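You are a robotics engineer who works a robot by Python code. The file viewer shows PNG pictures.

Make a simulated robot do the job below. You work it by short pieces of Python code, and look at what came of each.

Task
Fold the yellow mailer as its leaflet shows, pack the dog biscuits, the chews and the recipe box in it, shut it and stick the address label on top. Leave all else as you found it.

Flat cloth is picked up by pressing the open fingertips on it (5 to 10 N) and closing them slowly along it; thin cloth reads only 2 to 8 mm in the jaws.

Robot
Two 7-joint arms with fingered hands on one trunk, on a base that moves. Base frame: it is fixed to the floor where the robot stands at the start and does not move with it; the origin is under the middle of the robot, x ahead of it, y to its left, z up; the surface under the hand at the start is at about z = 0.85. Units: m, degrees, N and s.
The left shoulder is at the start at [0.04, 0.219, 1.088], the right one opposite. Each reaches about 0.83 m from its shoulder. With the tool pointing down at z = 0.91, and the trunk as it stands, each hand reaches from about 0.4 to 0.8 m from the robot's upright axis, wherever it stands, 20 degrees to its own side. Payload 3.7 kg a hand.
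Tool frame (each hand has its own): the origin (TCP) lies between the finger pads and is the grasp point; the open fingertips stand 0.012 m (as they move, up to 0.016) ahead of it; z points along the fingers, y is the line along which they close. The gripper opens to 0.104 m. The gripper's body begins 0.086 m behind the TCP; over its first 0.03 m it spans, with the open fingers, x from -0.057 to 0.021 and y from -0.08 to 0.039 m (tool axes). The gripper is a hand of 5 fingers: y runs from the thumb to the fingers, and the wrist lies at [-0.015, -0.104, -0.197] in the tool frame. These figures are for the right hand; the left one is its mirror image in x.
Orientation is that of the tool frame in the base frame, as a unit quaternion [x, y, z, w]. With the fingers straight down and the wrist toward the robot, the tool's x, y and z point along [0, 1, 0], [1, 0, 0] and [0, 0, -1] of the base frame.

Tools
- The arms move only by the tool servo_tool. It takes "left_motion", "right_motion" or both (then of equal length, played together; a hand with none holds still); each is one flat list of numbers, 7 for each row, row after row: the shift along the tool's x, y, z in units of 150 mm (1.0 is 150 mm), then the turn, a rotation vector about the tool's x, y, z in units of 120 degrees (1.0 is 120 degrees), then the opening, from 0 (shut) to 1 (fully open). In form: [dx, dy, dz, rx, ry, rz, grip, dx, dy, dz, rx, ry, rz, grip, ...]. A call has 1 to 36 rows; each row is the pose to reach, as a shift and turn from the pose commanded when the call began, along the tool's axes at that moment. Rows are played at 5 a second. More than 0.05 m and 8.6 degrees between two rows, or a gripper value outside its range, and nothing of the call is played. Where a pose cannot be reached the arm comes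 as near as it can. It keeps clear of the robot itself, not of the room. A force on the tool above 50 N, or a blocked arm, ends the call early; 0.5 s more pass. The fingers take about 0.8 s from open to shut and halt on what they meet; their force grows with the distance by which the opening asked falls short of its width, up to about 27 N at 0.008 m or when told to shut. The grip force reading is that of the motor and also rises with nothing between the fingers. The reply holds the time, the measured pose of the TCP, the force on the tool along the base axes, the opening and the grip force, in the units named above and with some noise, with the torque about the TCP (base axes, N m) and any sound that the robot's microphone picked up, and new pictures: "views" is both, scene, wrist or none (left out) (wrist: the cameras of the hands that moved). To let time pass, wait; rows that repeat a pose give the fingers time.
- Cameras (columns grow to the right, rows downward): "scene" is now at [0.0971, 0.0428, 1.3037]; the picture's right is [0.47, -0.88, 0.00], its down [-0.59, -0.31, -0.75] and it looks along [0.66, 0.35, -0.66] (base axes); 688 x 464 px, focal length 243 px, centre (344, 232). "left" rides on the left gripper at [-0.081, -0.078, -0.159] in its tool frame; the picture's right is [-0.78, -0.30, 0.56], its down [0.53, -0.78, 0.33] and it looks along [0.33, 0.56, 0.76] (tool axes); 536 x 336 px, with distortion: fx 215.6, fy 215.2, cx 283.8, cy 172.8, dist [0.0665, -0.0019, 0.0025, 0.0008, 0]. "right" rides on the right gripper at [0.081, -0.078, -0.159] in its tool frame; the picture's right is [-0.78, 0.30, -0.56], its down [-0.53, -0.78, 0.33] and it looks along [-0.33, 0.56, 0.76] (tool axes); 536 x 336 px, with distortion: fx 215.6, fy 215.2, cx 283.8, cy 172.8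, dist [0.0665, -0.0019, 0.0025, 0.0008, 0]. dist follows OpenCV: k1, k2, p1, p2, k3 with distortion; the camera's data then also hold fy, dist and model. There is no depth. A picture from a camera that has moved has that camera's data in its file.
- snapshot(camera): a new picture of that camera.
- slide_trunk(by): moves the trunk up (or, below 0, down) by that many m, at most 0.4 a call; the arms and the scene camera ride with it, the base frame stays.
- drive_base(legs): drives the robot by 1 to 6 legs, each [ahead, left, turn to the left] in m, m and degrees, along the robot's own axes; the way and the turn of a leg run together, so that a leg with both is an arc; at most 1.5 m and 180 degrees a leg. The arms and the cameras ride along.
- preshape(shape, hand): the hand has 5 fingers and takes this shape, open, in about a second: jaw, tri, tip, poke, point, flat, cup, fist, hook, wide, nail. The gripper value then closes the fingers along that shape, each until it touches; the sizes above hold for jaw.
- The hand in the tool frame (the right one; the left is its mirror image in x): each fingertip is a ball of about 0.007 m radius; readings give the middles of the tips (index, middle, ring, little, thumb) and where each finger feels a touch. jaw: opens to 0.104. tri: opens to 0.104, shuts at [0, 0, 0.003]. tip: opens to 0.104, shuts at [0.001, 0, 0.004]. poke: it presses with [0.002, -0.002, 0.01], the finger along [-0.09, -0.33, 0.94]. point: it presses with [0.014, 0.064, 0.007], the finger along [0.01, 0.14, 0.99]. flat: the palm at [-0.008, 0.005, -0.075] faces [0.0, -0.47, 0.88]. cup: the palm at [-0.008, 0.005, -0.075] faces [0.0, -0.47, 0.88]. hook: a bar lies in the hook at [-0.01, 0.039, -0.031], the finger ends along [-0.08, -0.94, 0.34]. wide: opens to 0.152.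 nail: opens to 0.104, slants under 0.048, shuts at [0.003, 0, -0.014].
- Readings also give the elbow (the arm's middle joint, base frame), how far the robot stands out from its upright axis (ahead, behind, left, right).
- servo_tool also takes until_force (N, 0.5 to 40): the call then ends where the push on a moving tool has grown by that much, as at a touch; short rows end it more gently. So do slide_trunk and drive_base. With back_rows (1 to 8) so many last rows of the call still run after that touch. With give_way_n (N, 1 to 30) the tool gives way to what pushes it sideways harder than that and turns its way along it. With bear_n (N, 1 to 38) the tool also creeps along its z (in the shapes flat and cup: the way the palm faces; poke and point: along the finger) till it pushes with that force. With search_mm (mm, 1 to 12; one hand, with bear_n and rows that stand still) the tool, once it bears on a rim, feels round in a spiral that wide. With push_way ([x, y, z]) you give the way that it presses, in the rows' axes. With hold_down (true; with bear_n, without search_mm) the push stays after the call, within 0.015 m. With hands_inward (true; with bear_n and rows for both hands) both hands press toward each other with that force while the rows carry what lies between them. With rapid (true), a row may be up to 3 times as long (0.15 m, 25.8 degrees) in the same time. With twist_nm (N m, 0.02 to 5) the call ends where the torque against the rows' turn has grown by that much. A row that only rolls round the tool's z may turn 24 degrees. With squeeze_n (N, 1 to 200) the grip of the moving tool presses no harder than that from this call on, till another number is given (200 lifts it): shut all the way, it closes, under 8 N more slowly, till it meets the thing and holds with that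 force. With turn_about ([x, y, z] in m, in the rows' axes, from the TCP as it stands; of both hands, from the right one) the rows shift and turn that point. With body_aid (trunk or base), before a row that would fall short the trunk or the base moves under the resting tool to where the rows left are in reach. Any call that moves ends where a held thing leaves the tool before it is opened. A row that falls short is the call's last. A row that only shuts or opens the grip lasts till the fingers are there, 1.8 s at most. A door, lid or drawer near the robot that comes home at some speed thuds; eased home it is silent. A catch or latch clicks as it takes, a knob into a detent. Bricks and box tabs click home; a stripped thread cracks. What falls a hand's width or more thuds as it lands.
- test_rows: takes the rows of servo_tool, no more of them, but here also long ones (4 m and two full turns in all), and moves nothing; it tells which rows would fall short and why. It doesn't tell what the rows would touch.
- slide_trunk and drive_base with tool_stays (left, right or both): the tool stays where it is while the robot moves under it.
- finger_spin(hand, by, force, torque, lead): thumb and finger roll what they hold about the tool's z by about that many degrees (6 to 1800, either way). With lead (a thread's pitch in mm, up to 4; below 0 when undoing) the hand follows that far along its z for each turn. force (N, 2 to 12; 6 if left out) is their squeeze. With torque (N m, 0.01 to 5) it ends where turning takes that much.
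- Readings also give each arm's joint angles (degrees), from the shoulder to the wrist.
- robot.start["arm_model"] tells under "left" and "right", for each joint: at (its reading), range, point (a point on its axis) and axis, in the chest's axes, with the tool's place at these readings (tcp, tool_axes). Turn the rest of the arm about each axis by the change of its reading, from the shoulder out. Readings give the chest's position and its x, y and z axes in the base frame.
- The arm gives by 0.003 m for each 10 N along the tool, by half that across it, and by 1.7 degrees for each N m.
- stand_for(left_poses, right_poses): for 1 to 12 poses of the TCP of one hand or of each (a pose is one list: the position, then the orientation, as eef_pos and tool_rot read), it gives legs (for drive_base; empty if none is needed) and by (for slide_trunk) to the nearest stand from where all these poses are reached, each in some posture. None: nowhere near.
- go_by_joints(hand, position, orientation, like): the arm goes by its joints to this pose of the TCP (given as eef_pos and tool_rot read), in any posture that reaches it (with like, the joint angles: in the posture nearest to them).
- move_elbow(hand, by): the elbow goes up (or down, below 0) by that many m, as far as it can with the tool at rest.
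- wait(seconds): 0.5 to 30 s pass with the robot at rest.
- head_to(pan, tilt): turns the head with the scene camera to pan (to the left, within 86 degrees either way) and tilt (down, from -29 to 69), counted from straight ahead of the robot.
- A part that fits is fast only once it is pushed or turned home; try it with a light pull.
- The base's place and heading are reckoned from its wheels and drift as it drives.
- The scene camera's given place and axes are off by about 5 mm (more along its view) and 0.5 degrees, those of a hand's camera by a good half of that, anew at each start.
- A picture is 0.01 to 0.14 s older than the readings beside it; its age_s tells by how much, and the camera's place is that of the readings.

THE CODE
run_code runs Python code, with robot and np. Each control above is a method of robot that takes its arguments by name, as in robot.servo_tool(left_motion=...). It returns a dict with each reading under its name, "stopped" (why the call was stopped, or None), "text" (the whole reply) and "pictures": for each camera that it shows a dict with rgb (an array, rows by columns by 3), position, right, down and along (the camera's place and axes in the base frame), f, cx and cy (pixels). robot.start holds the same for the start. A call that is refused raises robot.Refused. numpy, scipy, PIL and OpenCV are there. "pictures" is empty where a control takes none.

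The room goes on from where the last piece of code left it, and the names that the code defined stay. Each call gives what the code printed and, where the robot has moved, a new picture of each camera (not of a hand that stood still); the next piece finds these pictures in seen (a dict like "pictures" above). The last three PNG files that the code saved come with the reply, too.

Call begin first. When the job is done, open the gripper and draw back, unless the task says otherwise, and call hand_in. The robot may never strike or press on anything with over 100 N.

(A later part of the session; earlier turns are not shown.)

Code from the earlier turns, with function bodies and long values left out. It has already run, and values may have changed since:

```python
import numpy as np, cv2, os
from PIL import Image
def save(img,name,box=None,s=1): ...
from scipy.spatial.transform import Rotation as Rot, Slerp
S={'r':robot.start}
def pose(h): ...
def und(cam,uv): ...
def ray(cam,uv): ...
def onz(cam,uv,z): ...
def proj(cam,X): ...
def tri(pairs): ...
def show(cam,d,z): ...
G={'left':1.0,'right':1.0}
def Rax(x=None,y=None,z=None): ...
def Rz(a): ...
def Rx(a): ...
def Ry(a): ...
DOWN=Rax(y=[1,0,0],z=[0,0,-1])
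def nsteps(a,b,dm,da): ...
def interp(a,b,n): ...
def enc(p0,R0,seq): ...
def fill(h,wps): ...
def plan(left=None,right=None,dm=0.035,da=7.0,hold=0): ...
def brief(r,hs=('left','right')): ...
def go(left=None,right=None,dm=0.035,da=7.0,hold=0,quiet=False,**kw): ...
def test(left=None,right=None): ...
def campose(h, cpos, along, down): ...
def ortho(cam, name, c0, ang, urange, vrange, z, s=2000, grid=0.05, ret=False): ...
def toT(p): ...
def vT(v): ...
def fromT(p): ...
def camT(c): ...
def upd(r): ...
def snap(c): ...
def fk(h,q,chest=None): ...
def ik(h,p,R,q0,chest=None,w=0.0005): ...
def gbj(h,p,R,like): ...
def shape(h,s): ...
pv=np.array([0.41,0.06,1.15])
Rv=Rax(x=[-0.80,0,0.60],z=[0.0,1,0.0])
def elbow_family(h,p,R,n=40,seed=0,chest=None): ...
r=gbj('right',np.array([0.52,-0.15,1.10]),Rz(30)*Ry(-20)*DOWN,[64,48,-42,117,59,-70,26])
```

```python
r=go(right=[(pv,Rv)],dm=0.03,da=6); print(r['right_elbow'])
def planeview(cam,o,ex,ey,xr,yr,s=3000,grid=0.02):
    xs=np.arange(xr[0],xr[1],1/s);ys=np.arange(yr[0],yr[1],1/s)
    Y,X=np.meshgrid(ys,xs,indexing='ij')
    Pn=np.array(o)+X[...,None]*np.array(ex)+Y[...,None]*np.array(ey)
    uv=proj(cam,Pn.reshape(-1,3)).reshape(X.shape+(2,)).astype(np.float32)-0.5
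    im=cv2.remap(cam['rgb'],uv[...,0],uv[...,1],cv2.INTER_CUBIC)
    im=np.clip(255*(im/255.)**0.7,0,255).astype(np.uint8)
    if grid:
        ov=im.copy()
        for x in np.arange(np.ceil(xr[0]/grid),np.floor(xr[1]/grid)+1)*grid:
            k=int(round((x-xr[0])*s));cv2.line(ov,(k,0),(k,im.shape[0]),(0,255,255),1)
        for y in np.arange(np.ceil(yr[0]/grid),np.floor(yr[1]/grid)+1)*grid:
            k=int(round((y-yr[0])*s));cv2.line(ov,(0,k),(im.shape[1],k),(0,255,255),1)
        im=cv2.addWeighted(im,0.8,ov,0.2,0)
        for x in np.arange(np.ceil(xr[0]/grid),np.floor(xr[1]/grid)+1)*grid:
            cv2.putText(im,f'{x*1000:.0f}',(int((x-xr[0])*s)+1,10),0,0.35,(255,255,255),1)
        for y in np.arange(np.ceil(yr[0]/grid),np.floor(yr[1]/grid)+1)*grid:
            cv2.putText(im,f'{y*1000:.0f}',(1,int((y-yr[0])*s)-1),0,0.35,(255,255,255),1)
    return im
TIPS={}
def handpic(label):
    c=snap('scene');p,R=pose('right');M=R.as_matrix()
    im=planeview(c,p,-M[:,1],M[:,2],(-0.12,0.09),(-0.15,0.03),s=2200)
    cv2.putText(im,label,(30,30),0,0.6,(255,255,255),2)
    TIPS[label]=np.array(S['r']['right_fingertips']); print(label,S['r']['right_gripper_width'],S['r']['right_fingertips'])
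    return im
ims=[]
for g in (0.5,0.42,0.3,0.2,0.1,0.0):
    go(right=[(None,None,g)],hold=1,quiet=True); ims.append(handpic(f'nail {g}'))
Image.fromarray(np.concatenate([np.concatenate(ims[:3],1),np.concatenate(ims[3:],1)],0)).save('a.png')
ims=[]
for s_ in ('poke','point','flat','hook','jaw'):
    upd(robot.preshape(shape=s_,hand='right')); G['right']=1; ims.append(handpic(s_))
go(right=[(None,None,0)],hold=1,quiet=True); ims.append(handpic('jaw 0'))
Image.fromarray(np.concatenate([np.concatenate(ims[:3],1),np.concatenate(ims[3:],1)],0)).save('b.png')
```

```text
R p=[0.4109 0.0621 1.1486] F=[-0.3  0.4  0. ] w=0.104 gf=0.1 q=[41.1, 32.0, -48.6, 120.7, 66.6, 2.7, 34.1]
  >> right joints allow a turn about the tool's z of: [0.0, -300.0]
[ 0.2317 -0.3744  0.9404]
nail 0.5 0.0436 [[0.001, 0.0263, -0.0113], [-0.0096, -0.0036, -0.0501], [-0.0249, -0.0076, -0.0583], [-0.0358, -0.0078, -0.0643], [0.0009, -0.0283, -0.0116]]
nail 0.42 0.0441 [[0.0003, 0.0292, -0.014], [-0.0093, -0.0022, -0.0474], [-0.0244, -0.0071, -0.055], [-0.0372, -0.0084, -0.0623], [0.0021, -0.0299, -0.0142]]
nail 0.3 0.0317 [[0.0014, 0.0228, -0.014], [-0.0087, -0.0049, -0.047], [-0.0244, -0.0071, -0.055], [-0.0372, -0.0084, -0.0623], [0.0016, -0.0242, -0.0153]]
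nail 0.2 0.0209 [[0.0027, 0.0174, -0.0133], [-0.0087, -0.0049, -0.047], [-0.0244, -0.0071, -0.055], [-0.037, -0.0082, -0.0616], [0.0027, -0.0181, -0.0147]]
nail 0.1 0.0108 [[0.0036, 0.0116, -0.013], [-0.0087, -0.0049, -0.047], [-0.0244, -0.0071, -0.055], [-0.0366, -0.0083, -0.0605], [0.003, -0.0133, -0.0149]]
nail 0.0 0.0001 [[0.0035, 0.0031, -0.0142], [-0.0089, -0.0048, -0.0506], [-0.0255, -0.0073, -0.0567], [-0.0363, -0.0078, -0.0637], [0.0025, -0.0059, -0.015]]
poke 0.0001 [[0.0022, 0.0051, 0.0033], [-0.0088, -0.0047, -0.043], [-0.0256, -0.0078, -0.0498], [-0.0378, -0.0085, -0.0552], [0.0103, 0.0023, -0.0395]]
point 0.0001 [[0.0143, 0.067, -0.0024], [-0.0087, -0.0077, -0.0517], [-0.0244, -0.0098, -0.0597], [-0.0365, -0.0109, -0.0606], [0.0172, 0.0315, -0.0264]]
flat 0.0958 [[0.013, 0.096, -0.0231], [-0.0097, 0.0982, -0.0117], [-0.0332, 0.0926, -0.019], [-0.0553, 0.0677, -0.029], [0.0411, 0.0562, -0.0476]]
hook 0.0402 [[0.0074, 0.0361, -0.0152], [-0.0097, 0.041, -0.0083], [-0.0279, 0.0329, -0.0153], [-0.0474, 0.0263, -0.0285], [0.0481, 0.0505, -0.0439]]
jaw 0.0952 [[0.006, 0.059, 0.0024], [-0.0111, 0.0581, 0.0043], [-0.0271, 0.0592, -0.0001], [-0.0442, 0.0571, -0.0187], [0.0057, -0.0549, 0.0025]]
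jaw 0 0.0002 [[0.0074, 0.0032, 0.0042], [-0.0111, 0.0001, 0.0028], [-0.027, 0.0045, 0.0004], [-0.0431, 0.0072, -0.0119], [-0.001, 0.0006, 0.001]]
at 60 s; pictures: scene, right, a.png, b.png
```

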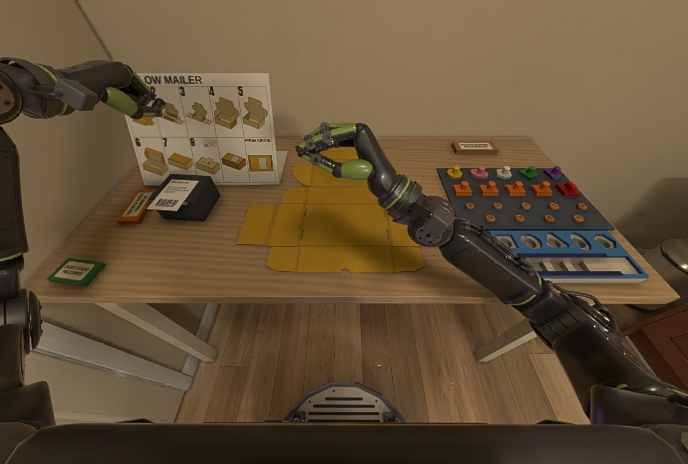

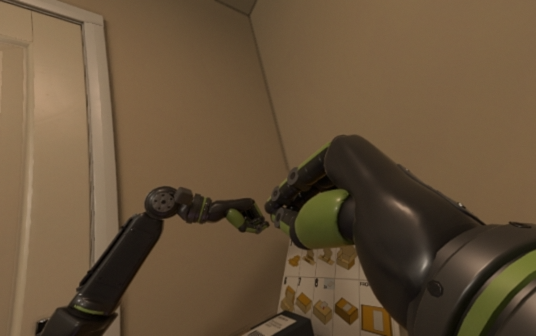

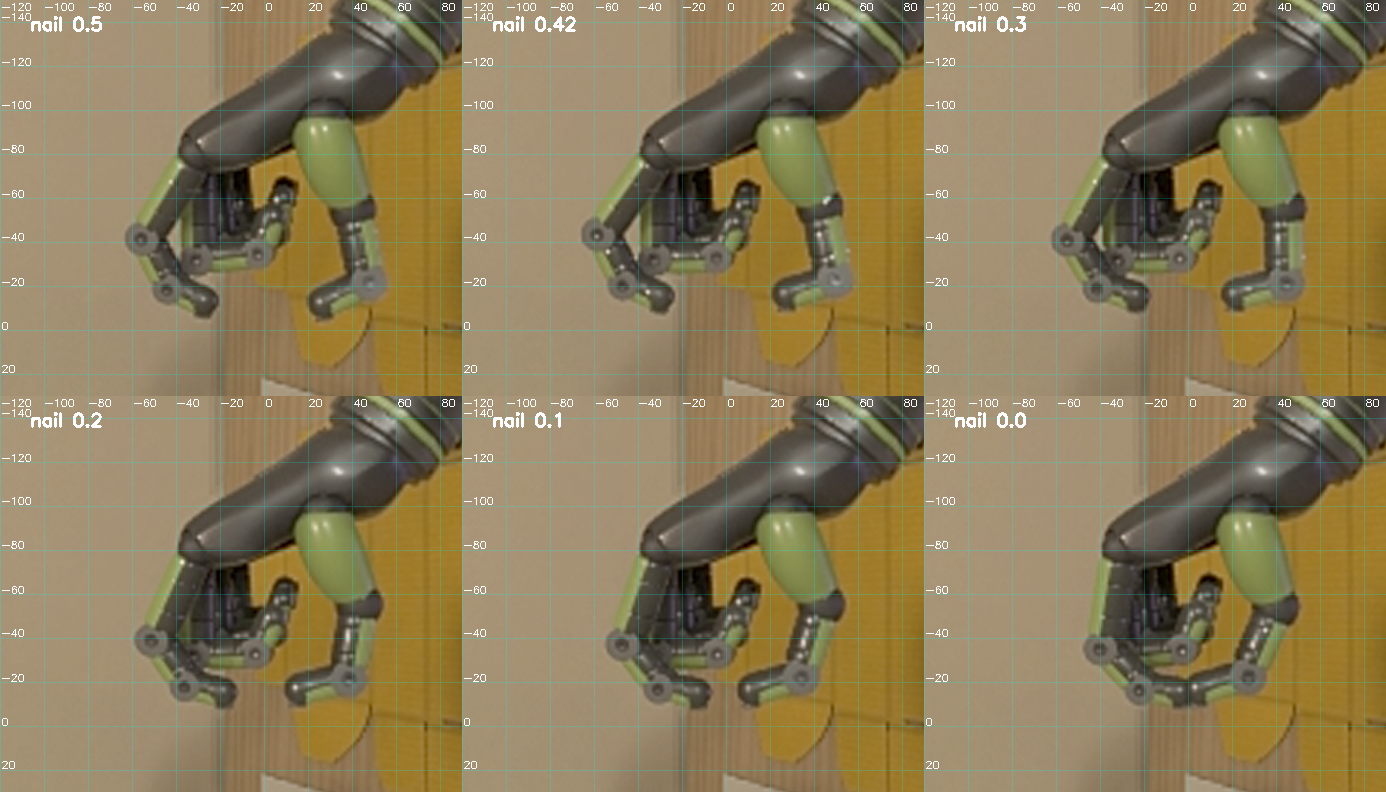

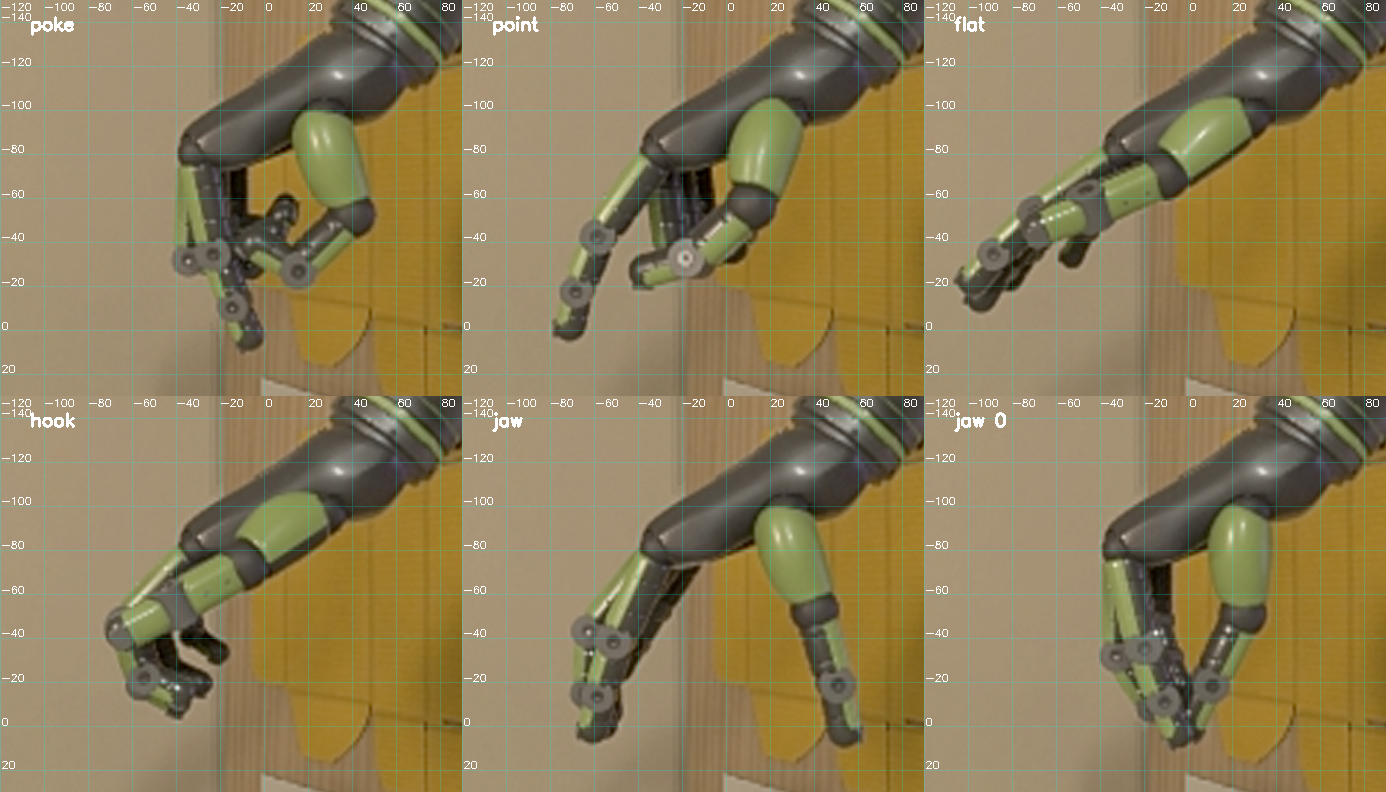

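```python
shape('right','nail')
r=go(right=[([0.48,-0.20,1.05],Rz(20)*Ry(-20)*DOWN)],dm=0.03,da=6); print(r['right_elbow'])
shape('left','poke'); G['left']=0
RLp=Rz(-60)*Ry(-10)*DOWN
def tipw(h,i=0):
    p,R=pose(h); return p+R.apply(S['r'][h+'_fingertips'][i])
print(ik('left',np.array([0.41,0.25,0.9]),RLp,S['r']['left_joint angles']))
print(ik('left',np.array([0.57,0.06,0.9]),RLp,S['r']['left_joint angles']))
r=go(left=[([0.50,0.28,1.02],RLp),([0.42,0.25,0.885],RLp)],dm=0.03,da=6); print(r['left_elbow'])
r=go(left=[([0.42,0.25,0.85],None)],dm=0.002,until_force=2.5); print(tipw('left'))
r=upd(robot.wait(seconds=0.6)); brief(r,['left']); print(tipw('left'))
r=go(left=[([0.42,0.25,0.90],None)])
```

```text
right nail 0.0977 [[-0.0002, 0.0557, 0.0033], [-0.009, -0.0062, -0.0444], [-0.0246, -0.0078, -0.0519], [-0.0368, -0.0088, -0.0596], [0.0008, -0.0534, 0.0025]]
 R p=[ 0.4786 -0.2004  1.0512] F=[-0.5 -0.1  0.2] w=0.102 gf=0.1 q=[56.8, 60.6, -35.9, 128.9, 57.4, -72.8, 37.4]
  >> right joints allow a turn about the tool's z of: [120.0, -210.0]
[ 0.1903 -0.4877  1.0611]
left poke 0.0 [[-0.0019, 0.007, 0.0037], [0.0088, -0.0035, -0.0449], [0.0253, -0.0062, -0.0485], [0.038, -0.008, -0.0569], [-0.0098, 0.0009, -0.0389]]
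(array([ 13.4,  48.5,   1. , 116.1,  84.4, -81.2, -33. ]), 0.0, 0.0, array([0.108, 0.456, 0.939]))
(array([ 49.3,  19.5, -32. ,  84.5,  62.7, -75.4, -25.9]), 0.0, 0.0, array([0.281, 0.314, 0.953]))
 L p=[0.42   0.251  0.8862] F=[-0.4  0.1 -0.6] w=0.0 gf=0.1 q=[14.8, 50.7, -4.0, 113.4, 85.1, -76.5, -34.7]
  >> left joints allow a turn about the tool's z of: [160.0, -100.0]
[0.1088 0.465  0.9466]
 L p=[0.4188 0.2489 0.8599] F=[-0.5  0.4  1.1] w=0.0 gf=0.0 q=[12.2, 49.4, -4.9, 111.9, 83.5, -74.2, -37.5]
  >> left_touch: [[-0.0048, 0.003, 0.0113], -, -, -, -] | left joints allow a turn about the tool's z of: [160.0, -100.0] | stopped in row 16 (left hand): the force on the tool changed by as much as was asked; the commanded pose now lies on the row's line, as far along as the tool got
  STOP stopped in row 16 (left hand): the force on the tool changed by as much as was asked; the commanded pose now lies on the row's line, as far along as the tool got
  off left [-0.0012 -0.0011  0.0099] 0.2
[0.4174 0.2471 0.8569]
 L p=[0.4191 0.249  0.8596] F=[-0.3 -0.6  0.5] w=0.0 gf=0.1 q=[12.2, 49.4, -5.0, 111.9, 83.4, -74.1, -37.5]
  >> left_mean force: [-0.38, 0.0, 1.45] | left_touch: [[-0.005, 0.0042, 0.0112], -, -, -, -] | right_mean force: [0.38, 0.09, -0.15]
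[0.4177 0.2472 0.8566]
 L p=[0.4204 0.2501 0.9003] F=[-0.3 -0.6  0.7] w=0.0 gf=0.0 q=[17.1, 51.5, -4.4, 113.8, 86.1, -77.7, -32.9]
  >> left joints allow a turn about the tool's z of: [160.0, -100.0]
at 76 s; pictures: scene, right, left
```

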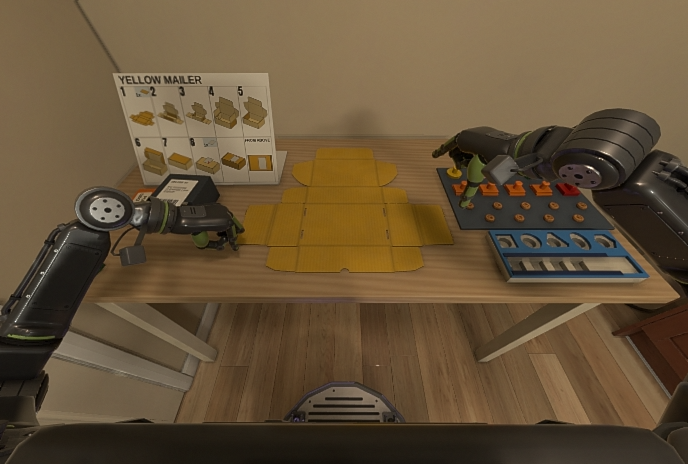

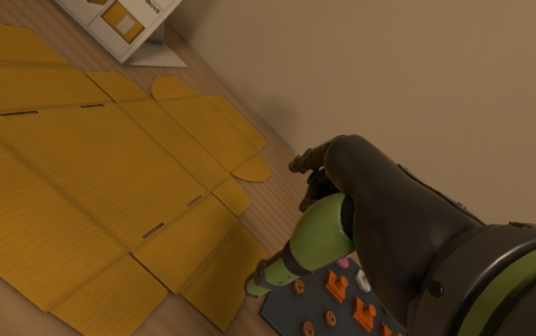

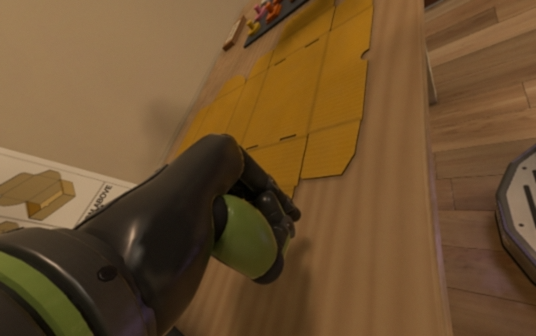

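```python
def brief(r,hs=('left','right')):
    for h in hs:
        print(f" {h[0].upper()} p={np.array(r[h+'_eef_pos'])} F={r[h+'_contact_force']} w={r[h+'_gripper_width']} gf={r[h+'_gripper_force']} q={np.round(r[h+'_joint angles']).astype(int).tolist()} el={np.round(r[h+'_elbow'],2)}")
    ex=[l for l in r['text'].split('\n') if 'allow a turn' not in l and not l.startswith('stopped in') and not any(l.startswith(k) for k in ('time:','left_eef','right_eef','left_tool_rot','right_tool_rot','left_contact_force:','right_contact_force:','left_ft','right_ft','left_gripper','right_gripper','left_shape','right_shape','left_fingertips','right_fingertips','left_joint','right_joint','left_elbow','right_elbow','trunk travel','robot x','stands out','chest ','head pan'))]
    if ex: print('  >>',' | '.join(ex))
    if r['stopped']: print('  STOP',r['stopped'][:150])
r=upd(robot.move_elbow(hand='left',by=0.07)); brief(r,['left'])
RLp=Rz(-75)*Ry(-5)*DOWN
r=go(left=[([0.48,0.18,0.93],RLp),([0.575,0.065,0.90],RLp),([0.575,0.065,0.872],RLp)],dm=0.025,da=6)
r=go(left=[([0.575,0.065,0.85],None)],dm=0.002,until_force=2.5); print(tipw('left'))
r=upd(robot.wait(seconds=0.6)); brief(r,['left']); print(tipw('left'))
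c=snap('left'); save(c['rgb'],'a.png',s=2.5)
```

```text
L p=[0.4204 0.2504 0.9001] F=[ 0.2  0.4 -0.2] w=0.0 gf=0.0 q=[24, 66, -21, 114, 96, -61, -33] el=[0.11 0.51 1.02]
 L p=[0.5766 0.0653 0.8731] F=[ 0.1 -0.4 -0.7] w=0.0 gf=0.0 q=[59, 21, -45, 69, 78, -75, -44] el=[0.3  0.32 0.99]
 L p=[0.5759 0.0655 0.8627] F=[-0.5 -0.2  0.9] w=0.0 gf=0.1 q=[58, 21, -45, 69, 78, -74, -45] el=[0.3  0.32 0.99]
  >> left_touch: [[-0.0042, 0.0022, 0.0101], -, -, -, -]
  STOP stopped in row 8 (left hand): the force on the tool changed by as much as was asked; the commanded pose now lies on the row's line, as far along as th
  off left [0.0009 0.0005 0.0127] 0.0
[0.5728 0.0663 0.86  ]
 L p=[0.5749 0.0647 0.8635] F=[-0.4  0.1  2. ] w=0.0 gf=0.1 q=[58, 21, -45, 69, 78, -74, -44] el=[0.3  0.32 0.99]
  >> left_mean force: [-0.69, 0.75, 1.84] | left_touch: [[-0.0054, 0.0029, 0.0109], -, -, -, -] | right_mean force: [0.25, -0.11, -0.27]
[0.5726 0.0641 0.86  ]
at 83 s; pictures: scene, left, a.png
```

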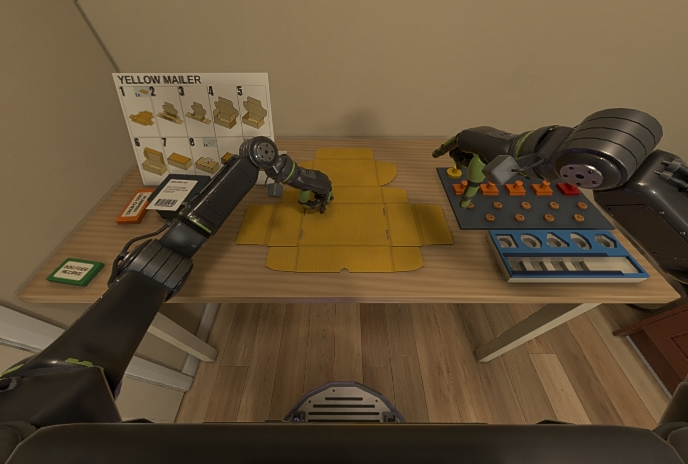

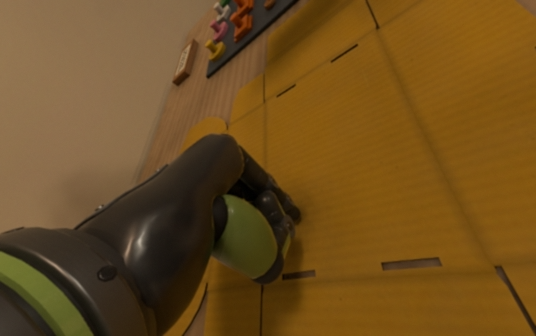

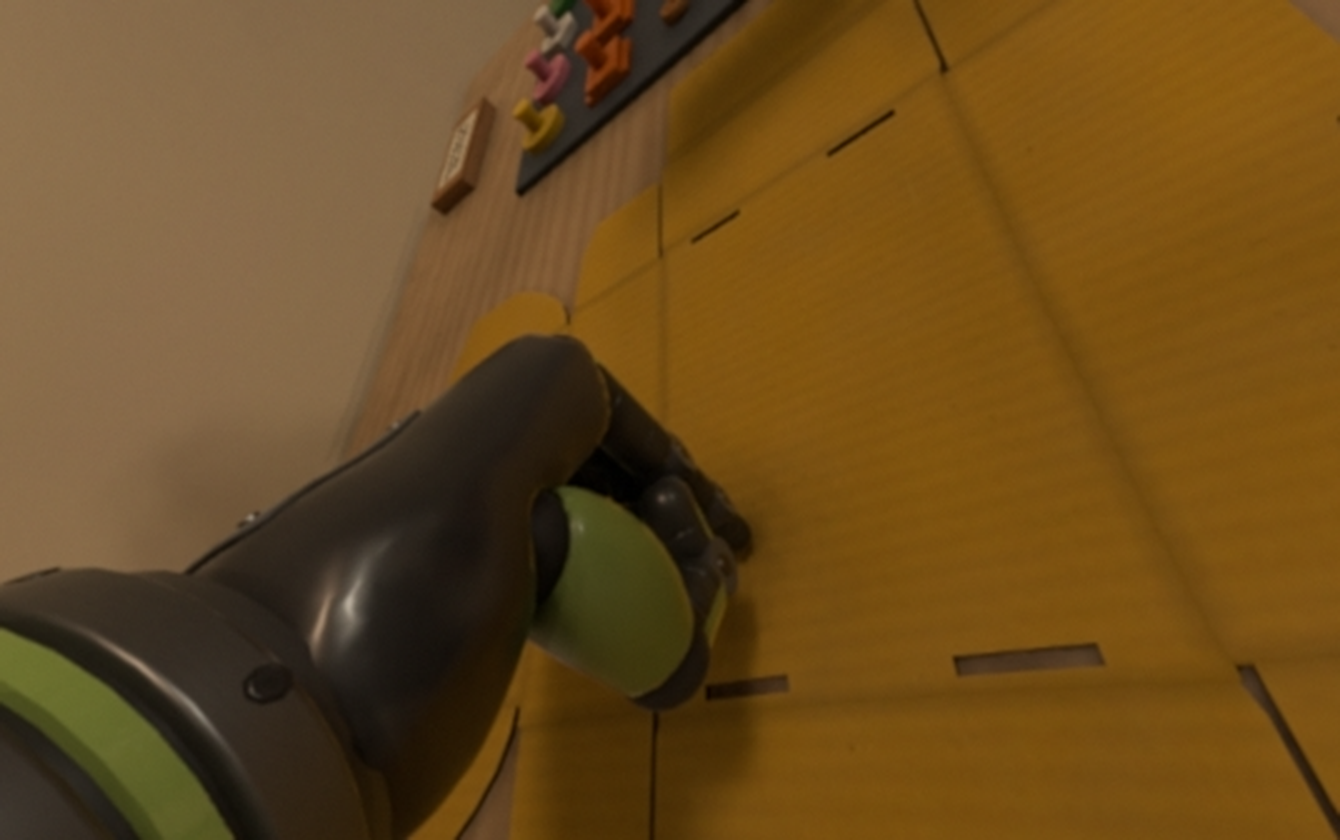

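```python
def press(h,n,rows=6,**kw):
    r=upd(robot.servo_tool(**{h+'_motion':[0,0,0,0,0,0,G[h]]*rows},bear_n=n,**kw)); brief(r,[h]); return r
R=pose('left')[1]
r=press('left',10,hold_down=True,push_way=[float(v) for v in R.inv().apply([0,0,-1])]); print(tipw('left'))
c=snap('left'); ortho(c,'a.png',(0,0),0,(0.36,0.72),(-0.3,0.3),0.8525,s=2200,grid=0.02)
c=snap('right'); ortho(c,'b.png',(0,0),0,(0.36,0.72),(-0.3,0.3),0.8525,s=2200,grid=0.02)
```

```text
L p=[0.5765 0.0649 0.8636] F=[-0.6  1.1 11. ] w=0.0 gf=0.0 q=[58, 20, -45, 69, 78, -74, -45] el=[0.3  0.32 0.99]
  >> left_mean force: [-0.44, 0.97, 7.97] | left_still pressing with: 10 | left_touch: [[-0.0052, 0.0028, 0.0118], -, -, -, -] | right_mean force: [-0.13, 0.19, 0.11]
[0.5742 0.0643 0.8601]
at 84 s; pictures: scene, a.png, b.png
```

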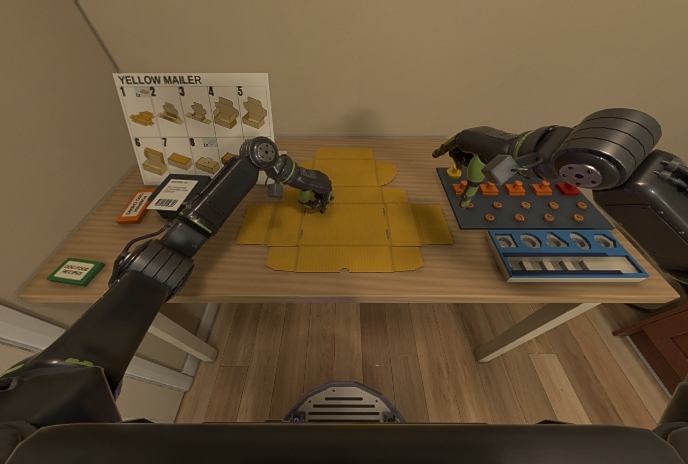

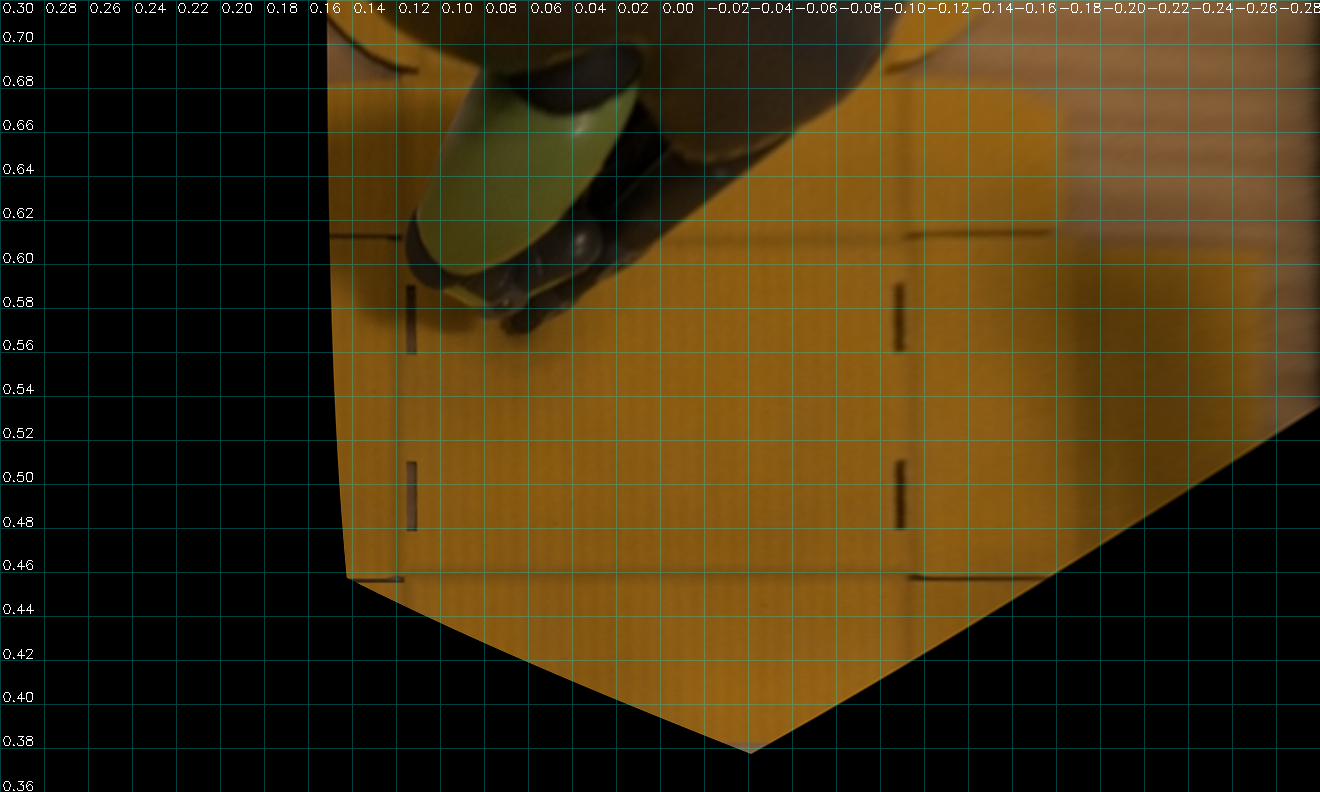

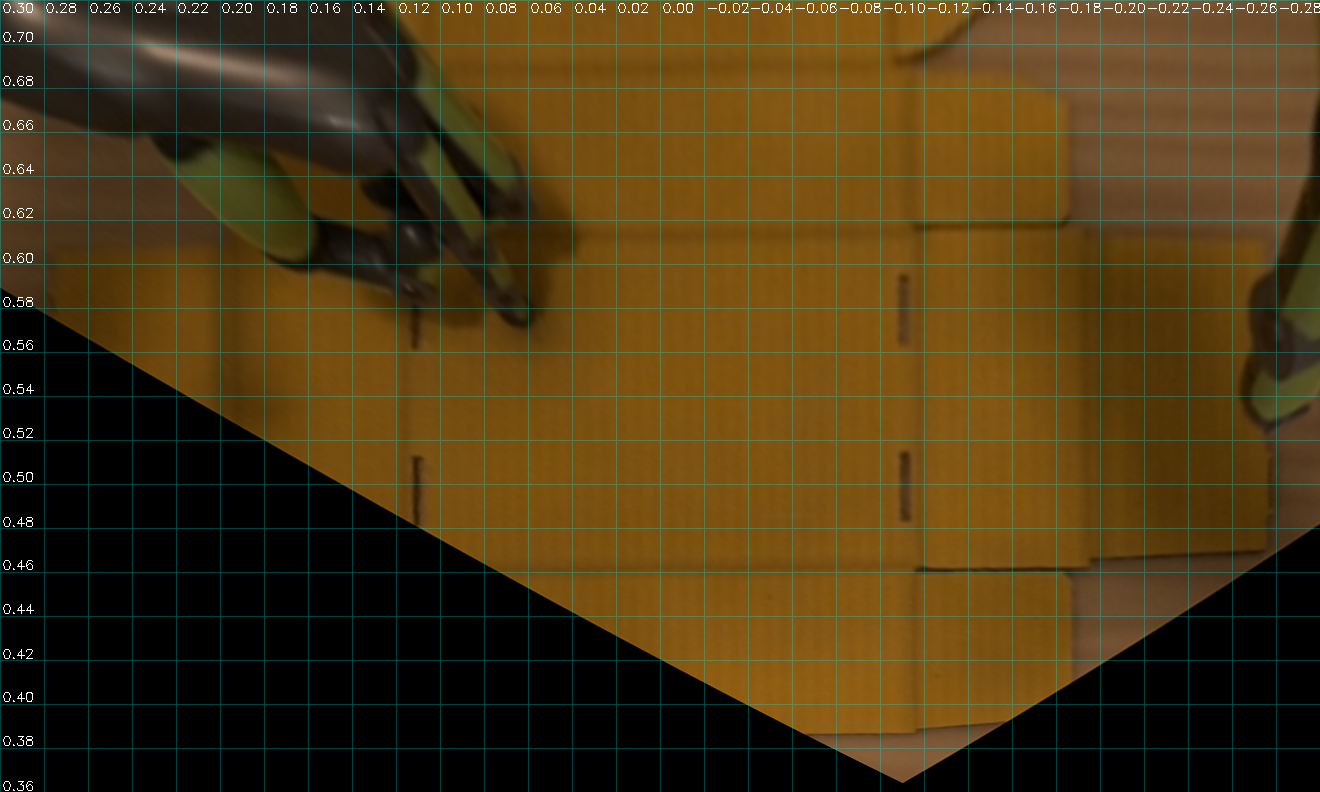

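```python
Rn=Ry(-8)*DOWN
TH=np.array([0.002,-0.030,-0.014])
def at(pt,R,off): return np.array(pt,float)-R.apply(off)
p1=at([0.365,-0.05,0.90],Rn,TH)
print(p1,ik('right',at([0.365,-0.05,0.857],Rn,TH),Rn,S['r']['right_joint angles']))
test(right=[(p1,Rn,0.42),(at([0.365,-0.05,0.857],Rn,TH),Rn,0.42)])
r=go(right=[(p1+[0,-0.03,0.05],Rn,0.42),(p1,Rn,0.42),(at([0.365,-0.05,0.868],Rn,TH),Rn,0.42)],dm=0.025,da=6,hold=1)
print(tipw('right',4),tipw('right',0),r['right_fingertips'])
r=go(right=[(at([0.365,-0.05,0.85],Rn,TH),None)],dm=0.002,until_force=2.5)
print(tipw('right',4),tipw('right',0),r['right_fingertips'])
c=snap('right'); save(c['rgb'],'a.png',s=2.5)
```

```text
[ 0.3967 -0.052   0.8903] (array([  41.5,   25.1,  -67.6,  130.1,    6.2, -105.5,   71.3]), 0.0, 0.0, array([ 0.241, -0.339,  0.92 ]))
every row is in reach
right fingertips at the last pose, as now bent (base frame): [[0.581, -0.076, 0.852], [0.517, -0.097, 0.893], [0.515, -0.114, 0.901], [0.516, -0.125, 0.907], [0.467, -0.097, 0.837]]
 R p=[ 0.396  -0.0517  0.8578] F=[-0.6  0.4 -0.6] w=0.0435 gf=0.1 q=[55, 29, -79, 131, 16, -105, 84] el=[ 0.28 -0.35  0.97]
  >> left_still pressing with: 10 | left_touch: [[-0.0048, 0.0032, 0.0108], -, -, -, -]
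[ 0.3648 -0.0508  0.8689] [ 0.4231 -0.0507  0.8755] [[0.001, 0.0294, -0.0136], [-0.0091, -0.0042, -0.0468], [-0.0253, -0.0064, -0.0547], [-0.0361, -0.0078, -0.0604], [0.0008, -0.0293, -0.0154]]
 R p=[ 0.3964 -0.0517  0.8473] F=[-0.1  0.4 -0.1] w=0.0435 gf=0.0 q=[54, 29, -80, 130, 14, -103, 84] el=[ 0.28 -0.35  0.97]
  >> left_still pressing with: 10 | left_touch: [[-0.0049, 0.0052, 0.0112], -, -, -, -]
  STOP stopped in row 7 (right hand): the force on the tool changed by as much as was asked; the commanded pose now lies on the row's line, as far along as t
  off right [-0.0003  0.0003  0.007 ] 0.0
[ 0.3652 -0.0508  0.8584] [ 0.4236 -0.0507  0.865 ] [[0.001, 0.0294, -0.0136], [-0.0091, -0.0042, -0.0468], [-0.0253, -0.0064, -0.0547], [-0.0361, -0.0078, -0.0604], [0.0008, -0.0293, -0.0154]]
at 89 s; pictures: scene, right, a.png
```

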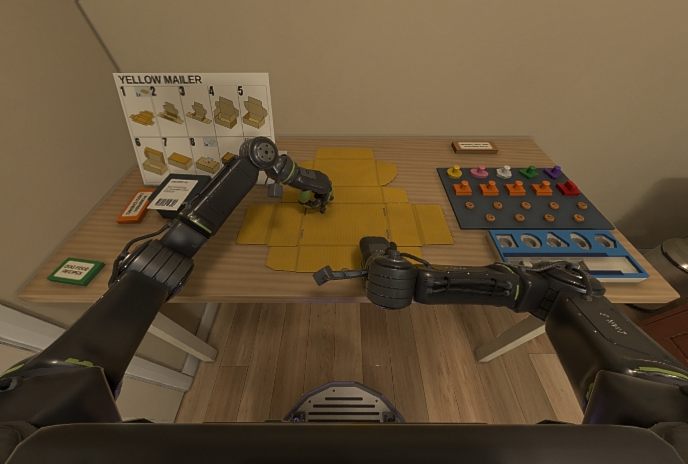

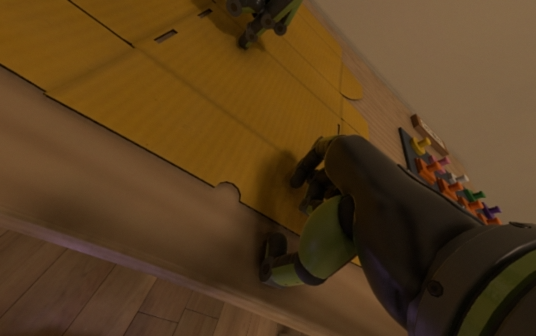

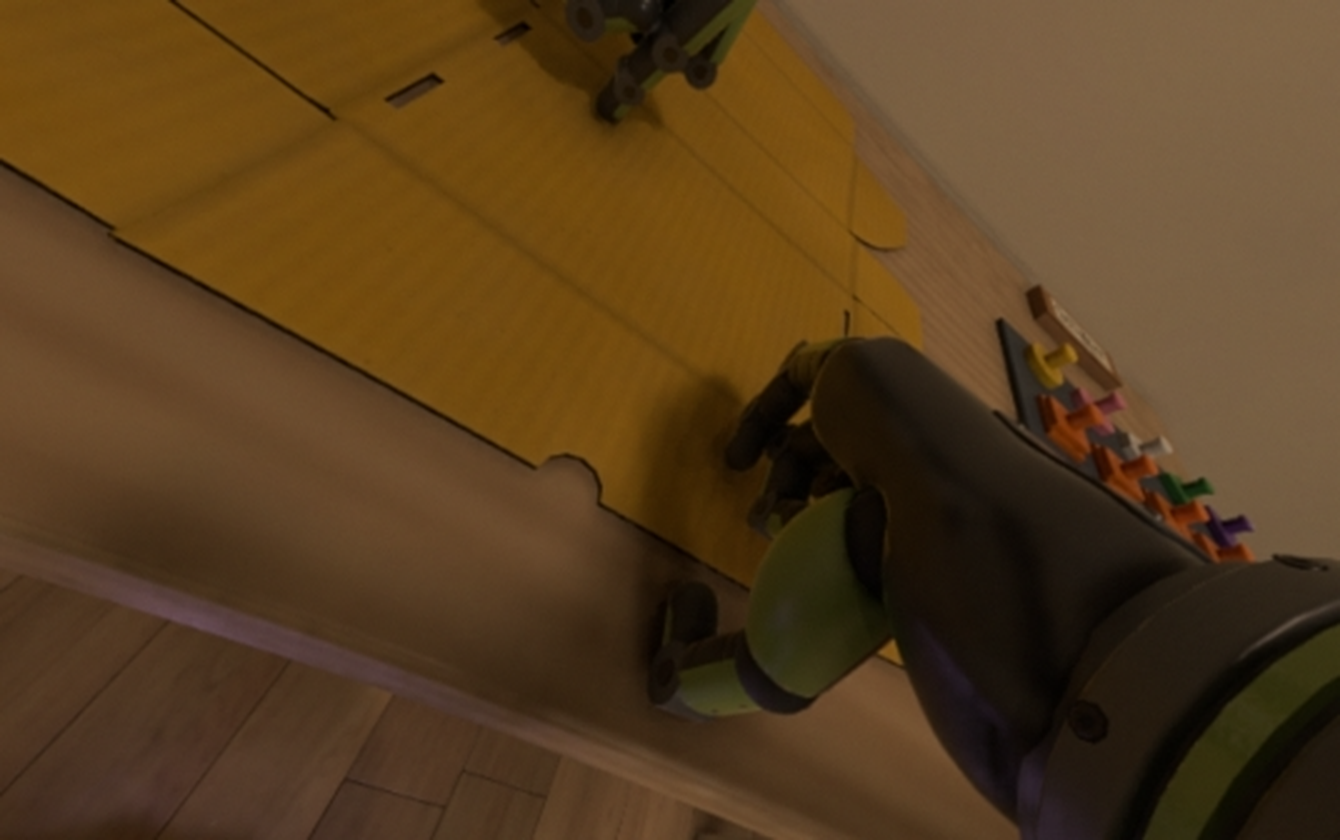

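```python
def rel(h,d,n=4,hold=0,g=None,rv=None,quiet=False,**kw):
    p,R=pose(h); g0=G[h]; g=g0 if g is None else g
    R2=R if rv is None else Rot.from_rotvec(np.radians(rv))*R
    seq=interp((p,R,g0),(p+np.array(d,float),R2,g),n); seq+=[seq[-1]]*hold
    if 'way' in kw: kw['push_way']=[float(v) for v in R.inv().apply(kw.pop('way'))]
    r=upd(robot.servo_tool(**{h+'_motion':enc(p,R,seq)},**kw)); G[h]=g
    if not quiet: brief(r,[h])
    return r
r=rel('right',[0,0,0],n=4,bear_n=2.5,way=[0,0,-1]); print(tipw('right',4))
for i in range(4):
    r=rel('right',[0.005,0,0],n=3,hold=2,bear_n=2.5,way=[0,0,-1]); print(tipw('right',4))
    if abs(r['right_contact_force'][0])>7: break
c=snap('right'); save(c['rgb'],'a.png',(150,100,400,330),s=4)
```

```text
R p=[ 0.3974 -0.0509  0.8477] F=[-0.9  0.1  3.5] w=0.0444 gf=0.2 q=[54, 29, -80, 130, 14, -103, 84] el=[ 0.28 -0.35  0.97]
  >> left_mean force: [-2.89, 2.85, 10.18] | left_still pressing with: 10 | left_touch: [[-0.0049, 0.0061, 0.0114], -, -, -, -] | right_mean force: [-0.74, -0.33, 2.79] | right_touch: [-, -, -, -, [-0.0042, -0.0327, -0.0065]]
[ 0.3654 -0.0502  0.8579]
 R p=[ 0.4016 -0.0515  0.8476] F=[-0.6  1.2  1.5] w=0.0439 gf=0.0 q=[54, 29, -80, 130, 14, -102, 84] el=[ 0.28 -0.35  0.98]
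  >> left_mean force: [-3.48, 3.36, 11.06] | left_still pressing with: 10 | left_touch: [[-0.005, 0.0052, 0.0102], -, -, -, -] | right_mean force: [-0.77, -0.32, 1.63] | right_touch: [-, -, -, -, [-0.0035, -0.0317, -0.0065]]
[ 0.3713 -0.05    0.8584]
 R p=[ 0.4063 -0.0512  0.8471] F=[-1.4 -0.4  1.3] w=0.0446 gf=0.0 q=[54, 29, -79, 129, 15, -102, 83] el=[ 0.27 -0.35  0.97]
  >> left_mean force: [-3.8, 3.49, 10.39] | left_still pressing with: 10 | left_touch: [[-0.0051, 0.0059, 0.0108], -, -, -, -] | right_mean force: [-0.6, 0.03, 2.41] | right_touch: [-, -, -, -, [-0.0032, -0.0342, -0.0072]]
[ 0.3738 -0.0502  0.8583]
 R p=[ 0.4104 -0.0519  0.8478] F=[-3.8  0.7  1.8] w=0.044 gf=0.0 q=[55, 29, -79, 128, 15, -101, 83] el=[ 0.28 -0.35  0.97]
  >> left_mean force: [-1.05, 2.35, 10.19] | left_still pressing with: 10 | left_touch: [[-0.0045, 0.0096, 0.012], -, -, -, -] | right_mean force: [-3.9, -0.6, 2.98] | right_touch: [-, -, -, -, [-0.0025, -0.0281, -0.0066]]
[ 0.378  -0.0509  0.8591]
 R p=[ 0.4146 -0.0527  0.8473] F=[-5.7 -3.4  3.2] w=0.0443 gf=0.0 q=[55, 29, -78, 127, 16, -100, 82] el=[ 0.28 -0.35  0.97]
  >> left_mean force: [3.18, 0.65, 8.93] | left_still pressing with: 10 | left_touch: [[-0.004, 0.0082, 0.0108], -, -, -, -] | right_mean force: [-5.44, -2.9, 2.22] | right_touch: [-, -, -, -, [-0.0035, -0.0266, -0.0065]]
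[ 0.383  -0.0533  0.8587]
at 96 s; pictures: scene, right, a.png
```

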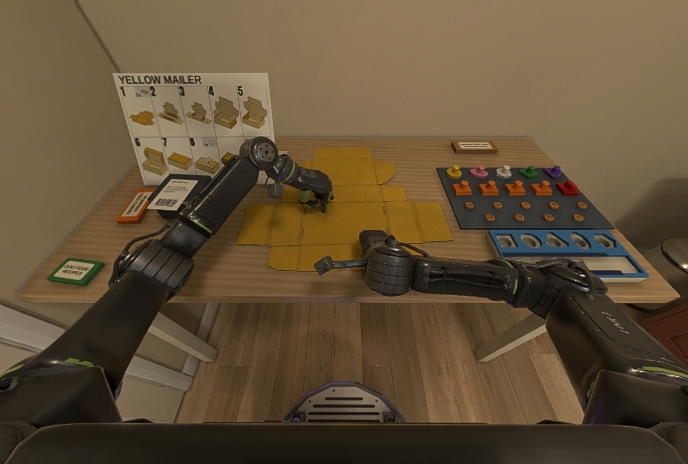

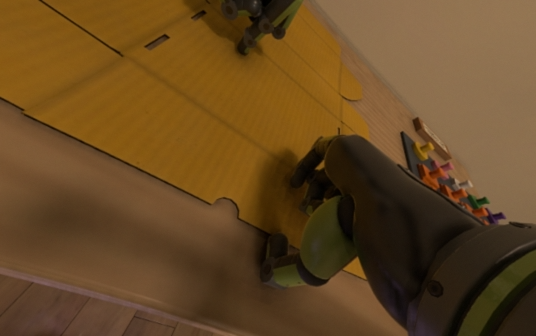

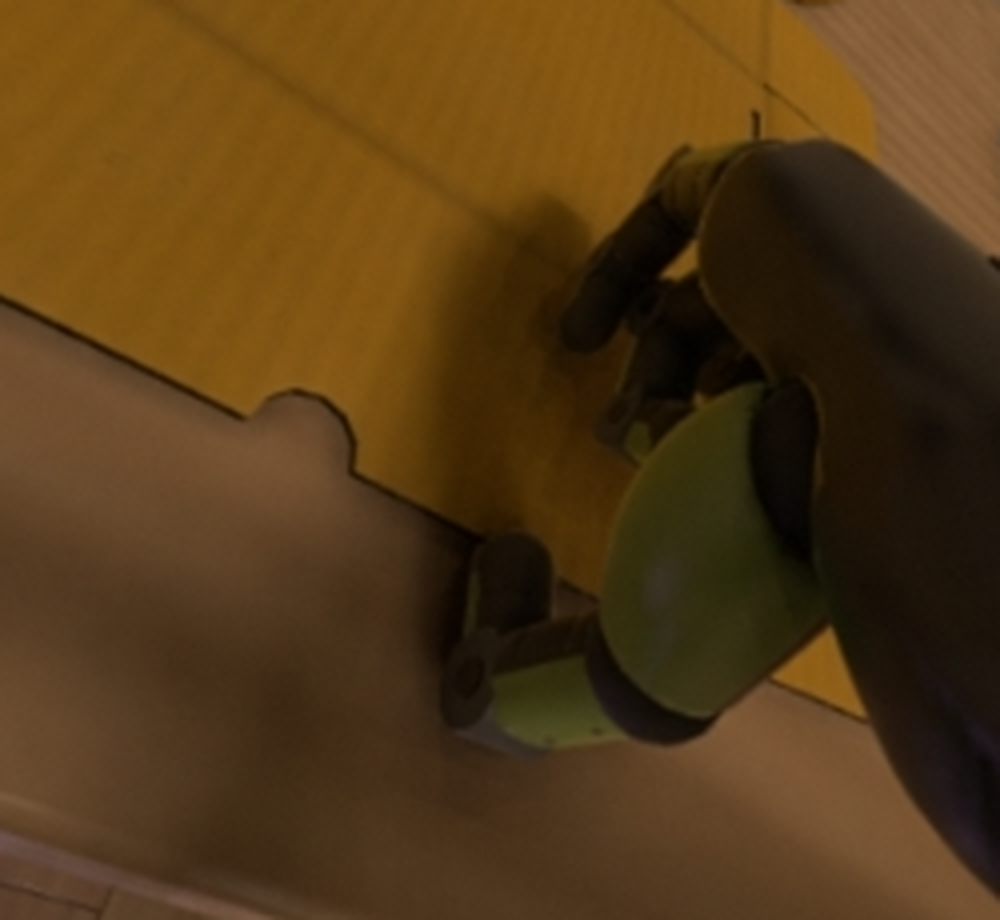

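```python
r=rel('right',[0.002,0,0.012],n=6,hold=2); print(tipw('right',4))
c=snap('right'); save(c['rgb'],'a.png',(0,0,400,330),s=3)
```

```text
R p=[ 0.4196 -0.051   0.8596] F=[-0.4 -0.9 -0.8] w=0.044 gf=0.1 q=[56, 29, -77, 128, 17, -102, 82] el=[ 0.28 -0.35  0.98]
  >> left_mean force: [2.79, -0.26, 10.26] | left_still pressing with: 10 | left_touch: [[-0.0042, 0.0069, 0.0108], -, -, -, -] | right_mean force: [0.23, -0.1, -0.33]
[ 0.389  -0.0498  0.8695]
at 98 s; pictures: scene, right, a.png
```

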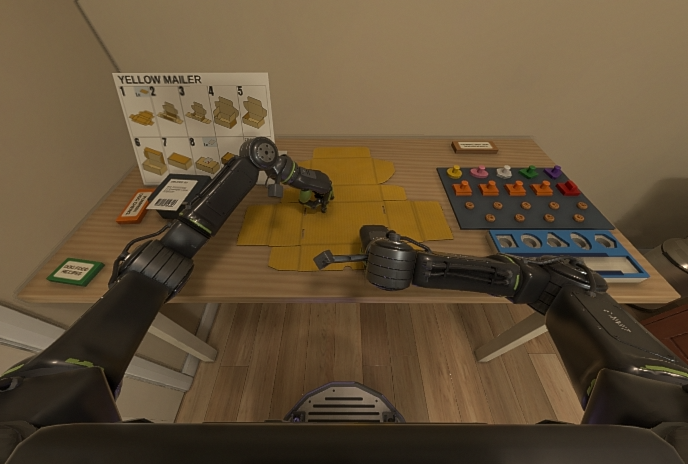

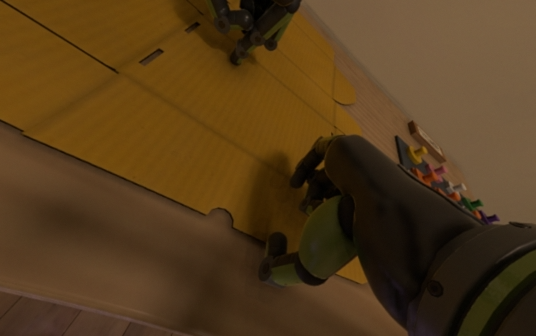

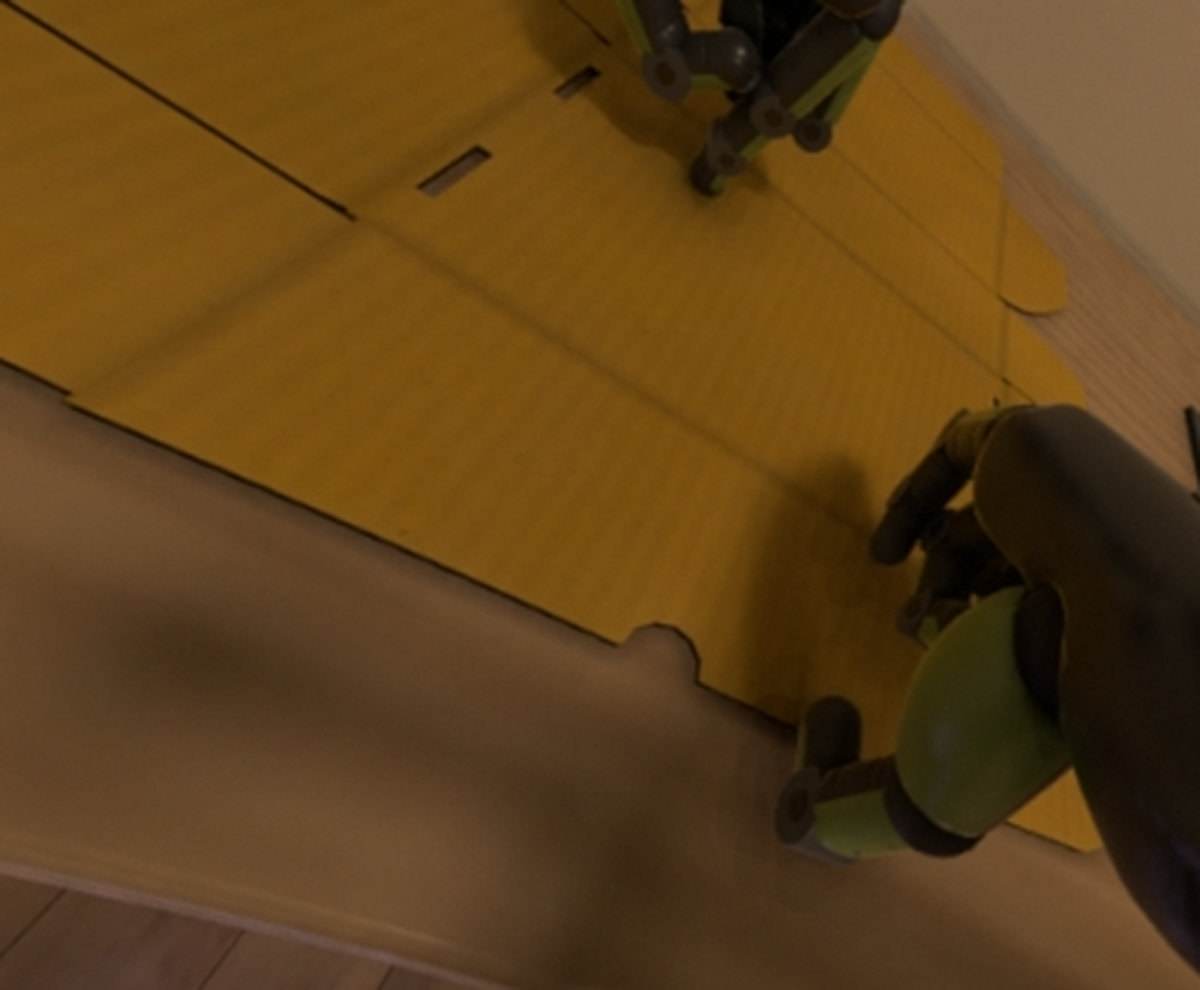

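```python
r=rel('right',[0,-0.02,0.07],n=4)
shape('right','poke');G['right']=0
RRp=Rz(75)*Ry(-5)*DOWN
r=go(right=[([0.50,-0.08,0.92],Rz(45)*Ry(-5)*DOWN),([0.58,-0.07,0.90],RRp),([0.58,-0.07,0.870],RRp)],dm=0.025,da=6)
r=go(right=[([0.58,-0.07,0.85],None)],dm=0.002,until_force=2.5); print(tipw('right'))
c=snap('right'); ortho(c,'a.png',(0,0),0,(0.36,0.72),(-0.3,0.3),0.8525,s=2200,grid=0.02)
c=snap('scene'); ortho(c,'b.png',(0,0),0,(0.28,0.95),(-0.45,0.45),0.8525,s=1400,grid=0.05)
```

```text
R p=[ 0.4183 -0.0722  0.9293] F=[ 0.3 -0.4  0.2] w=0.044 gf=0.0 q=[62, 30, -68, 133, 28, -108, 79] el=[ 0.29 -0.36  1.01]
  >> left_still pressing with: 10 | left_touch: [[-0.0041, 0.0079, 0.0113], -, -, -, -]
right poke 0.0 [[0.0017, 0.0047, 0.0049], [-0.0082, -0.0029, -0.0411], [-0.0253, -0.0076, -0.0513], [-0.0392, -0.009, -0.0551], [0.0105, 0.0006, -0.0393]]
 R p=[ 0.581  -0.0703  0.87  ] F=[-0.5  0.7  0.2] w=0.0 gf=0.0 q=[67, 26, -62, 67, 93, -66, -45] el=[ 0.31 -0.34  1.03]
  >> left_still pressing with: 10 | left_touch: [[-0.0036, 0.0082, 0.0116], -, -, -, -]
 R p=[ 0.5804 -0.0703  0.8638] F=[ 0.5 -0.3  2.3] w=0.0 gf=0.1 q=[67, 26, -62, 67, 93, -65, -45] el=[ 0.32 -0.34  1.03]
  >> left_still pressing with: 10 | left_touch: [[-0.0036, 0.0081, 0.0106], -, -, -, -] | right_touch: [[0.0045, 0.0029, 0.0107], -, -, -, -]
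  STOP stopped in row 6 (right hand): the force on the tool changed by as much as was asked; the commanded pose now lies on the row's line, as far along as t
  off right [ 0.0004 -0.0003  0.0138] 0.0
[ 0.5776 -0.0689  0.8609]
at 106 s; pictures: scene, right, a.png, b.png
```

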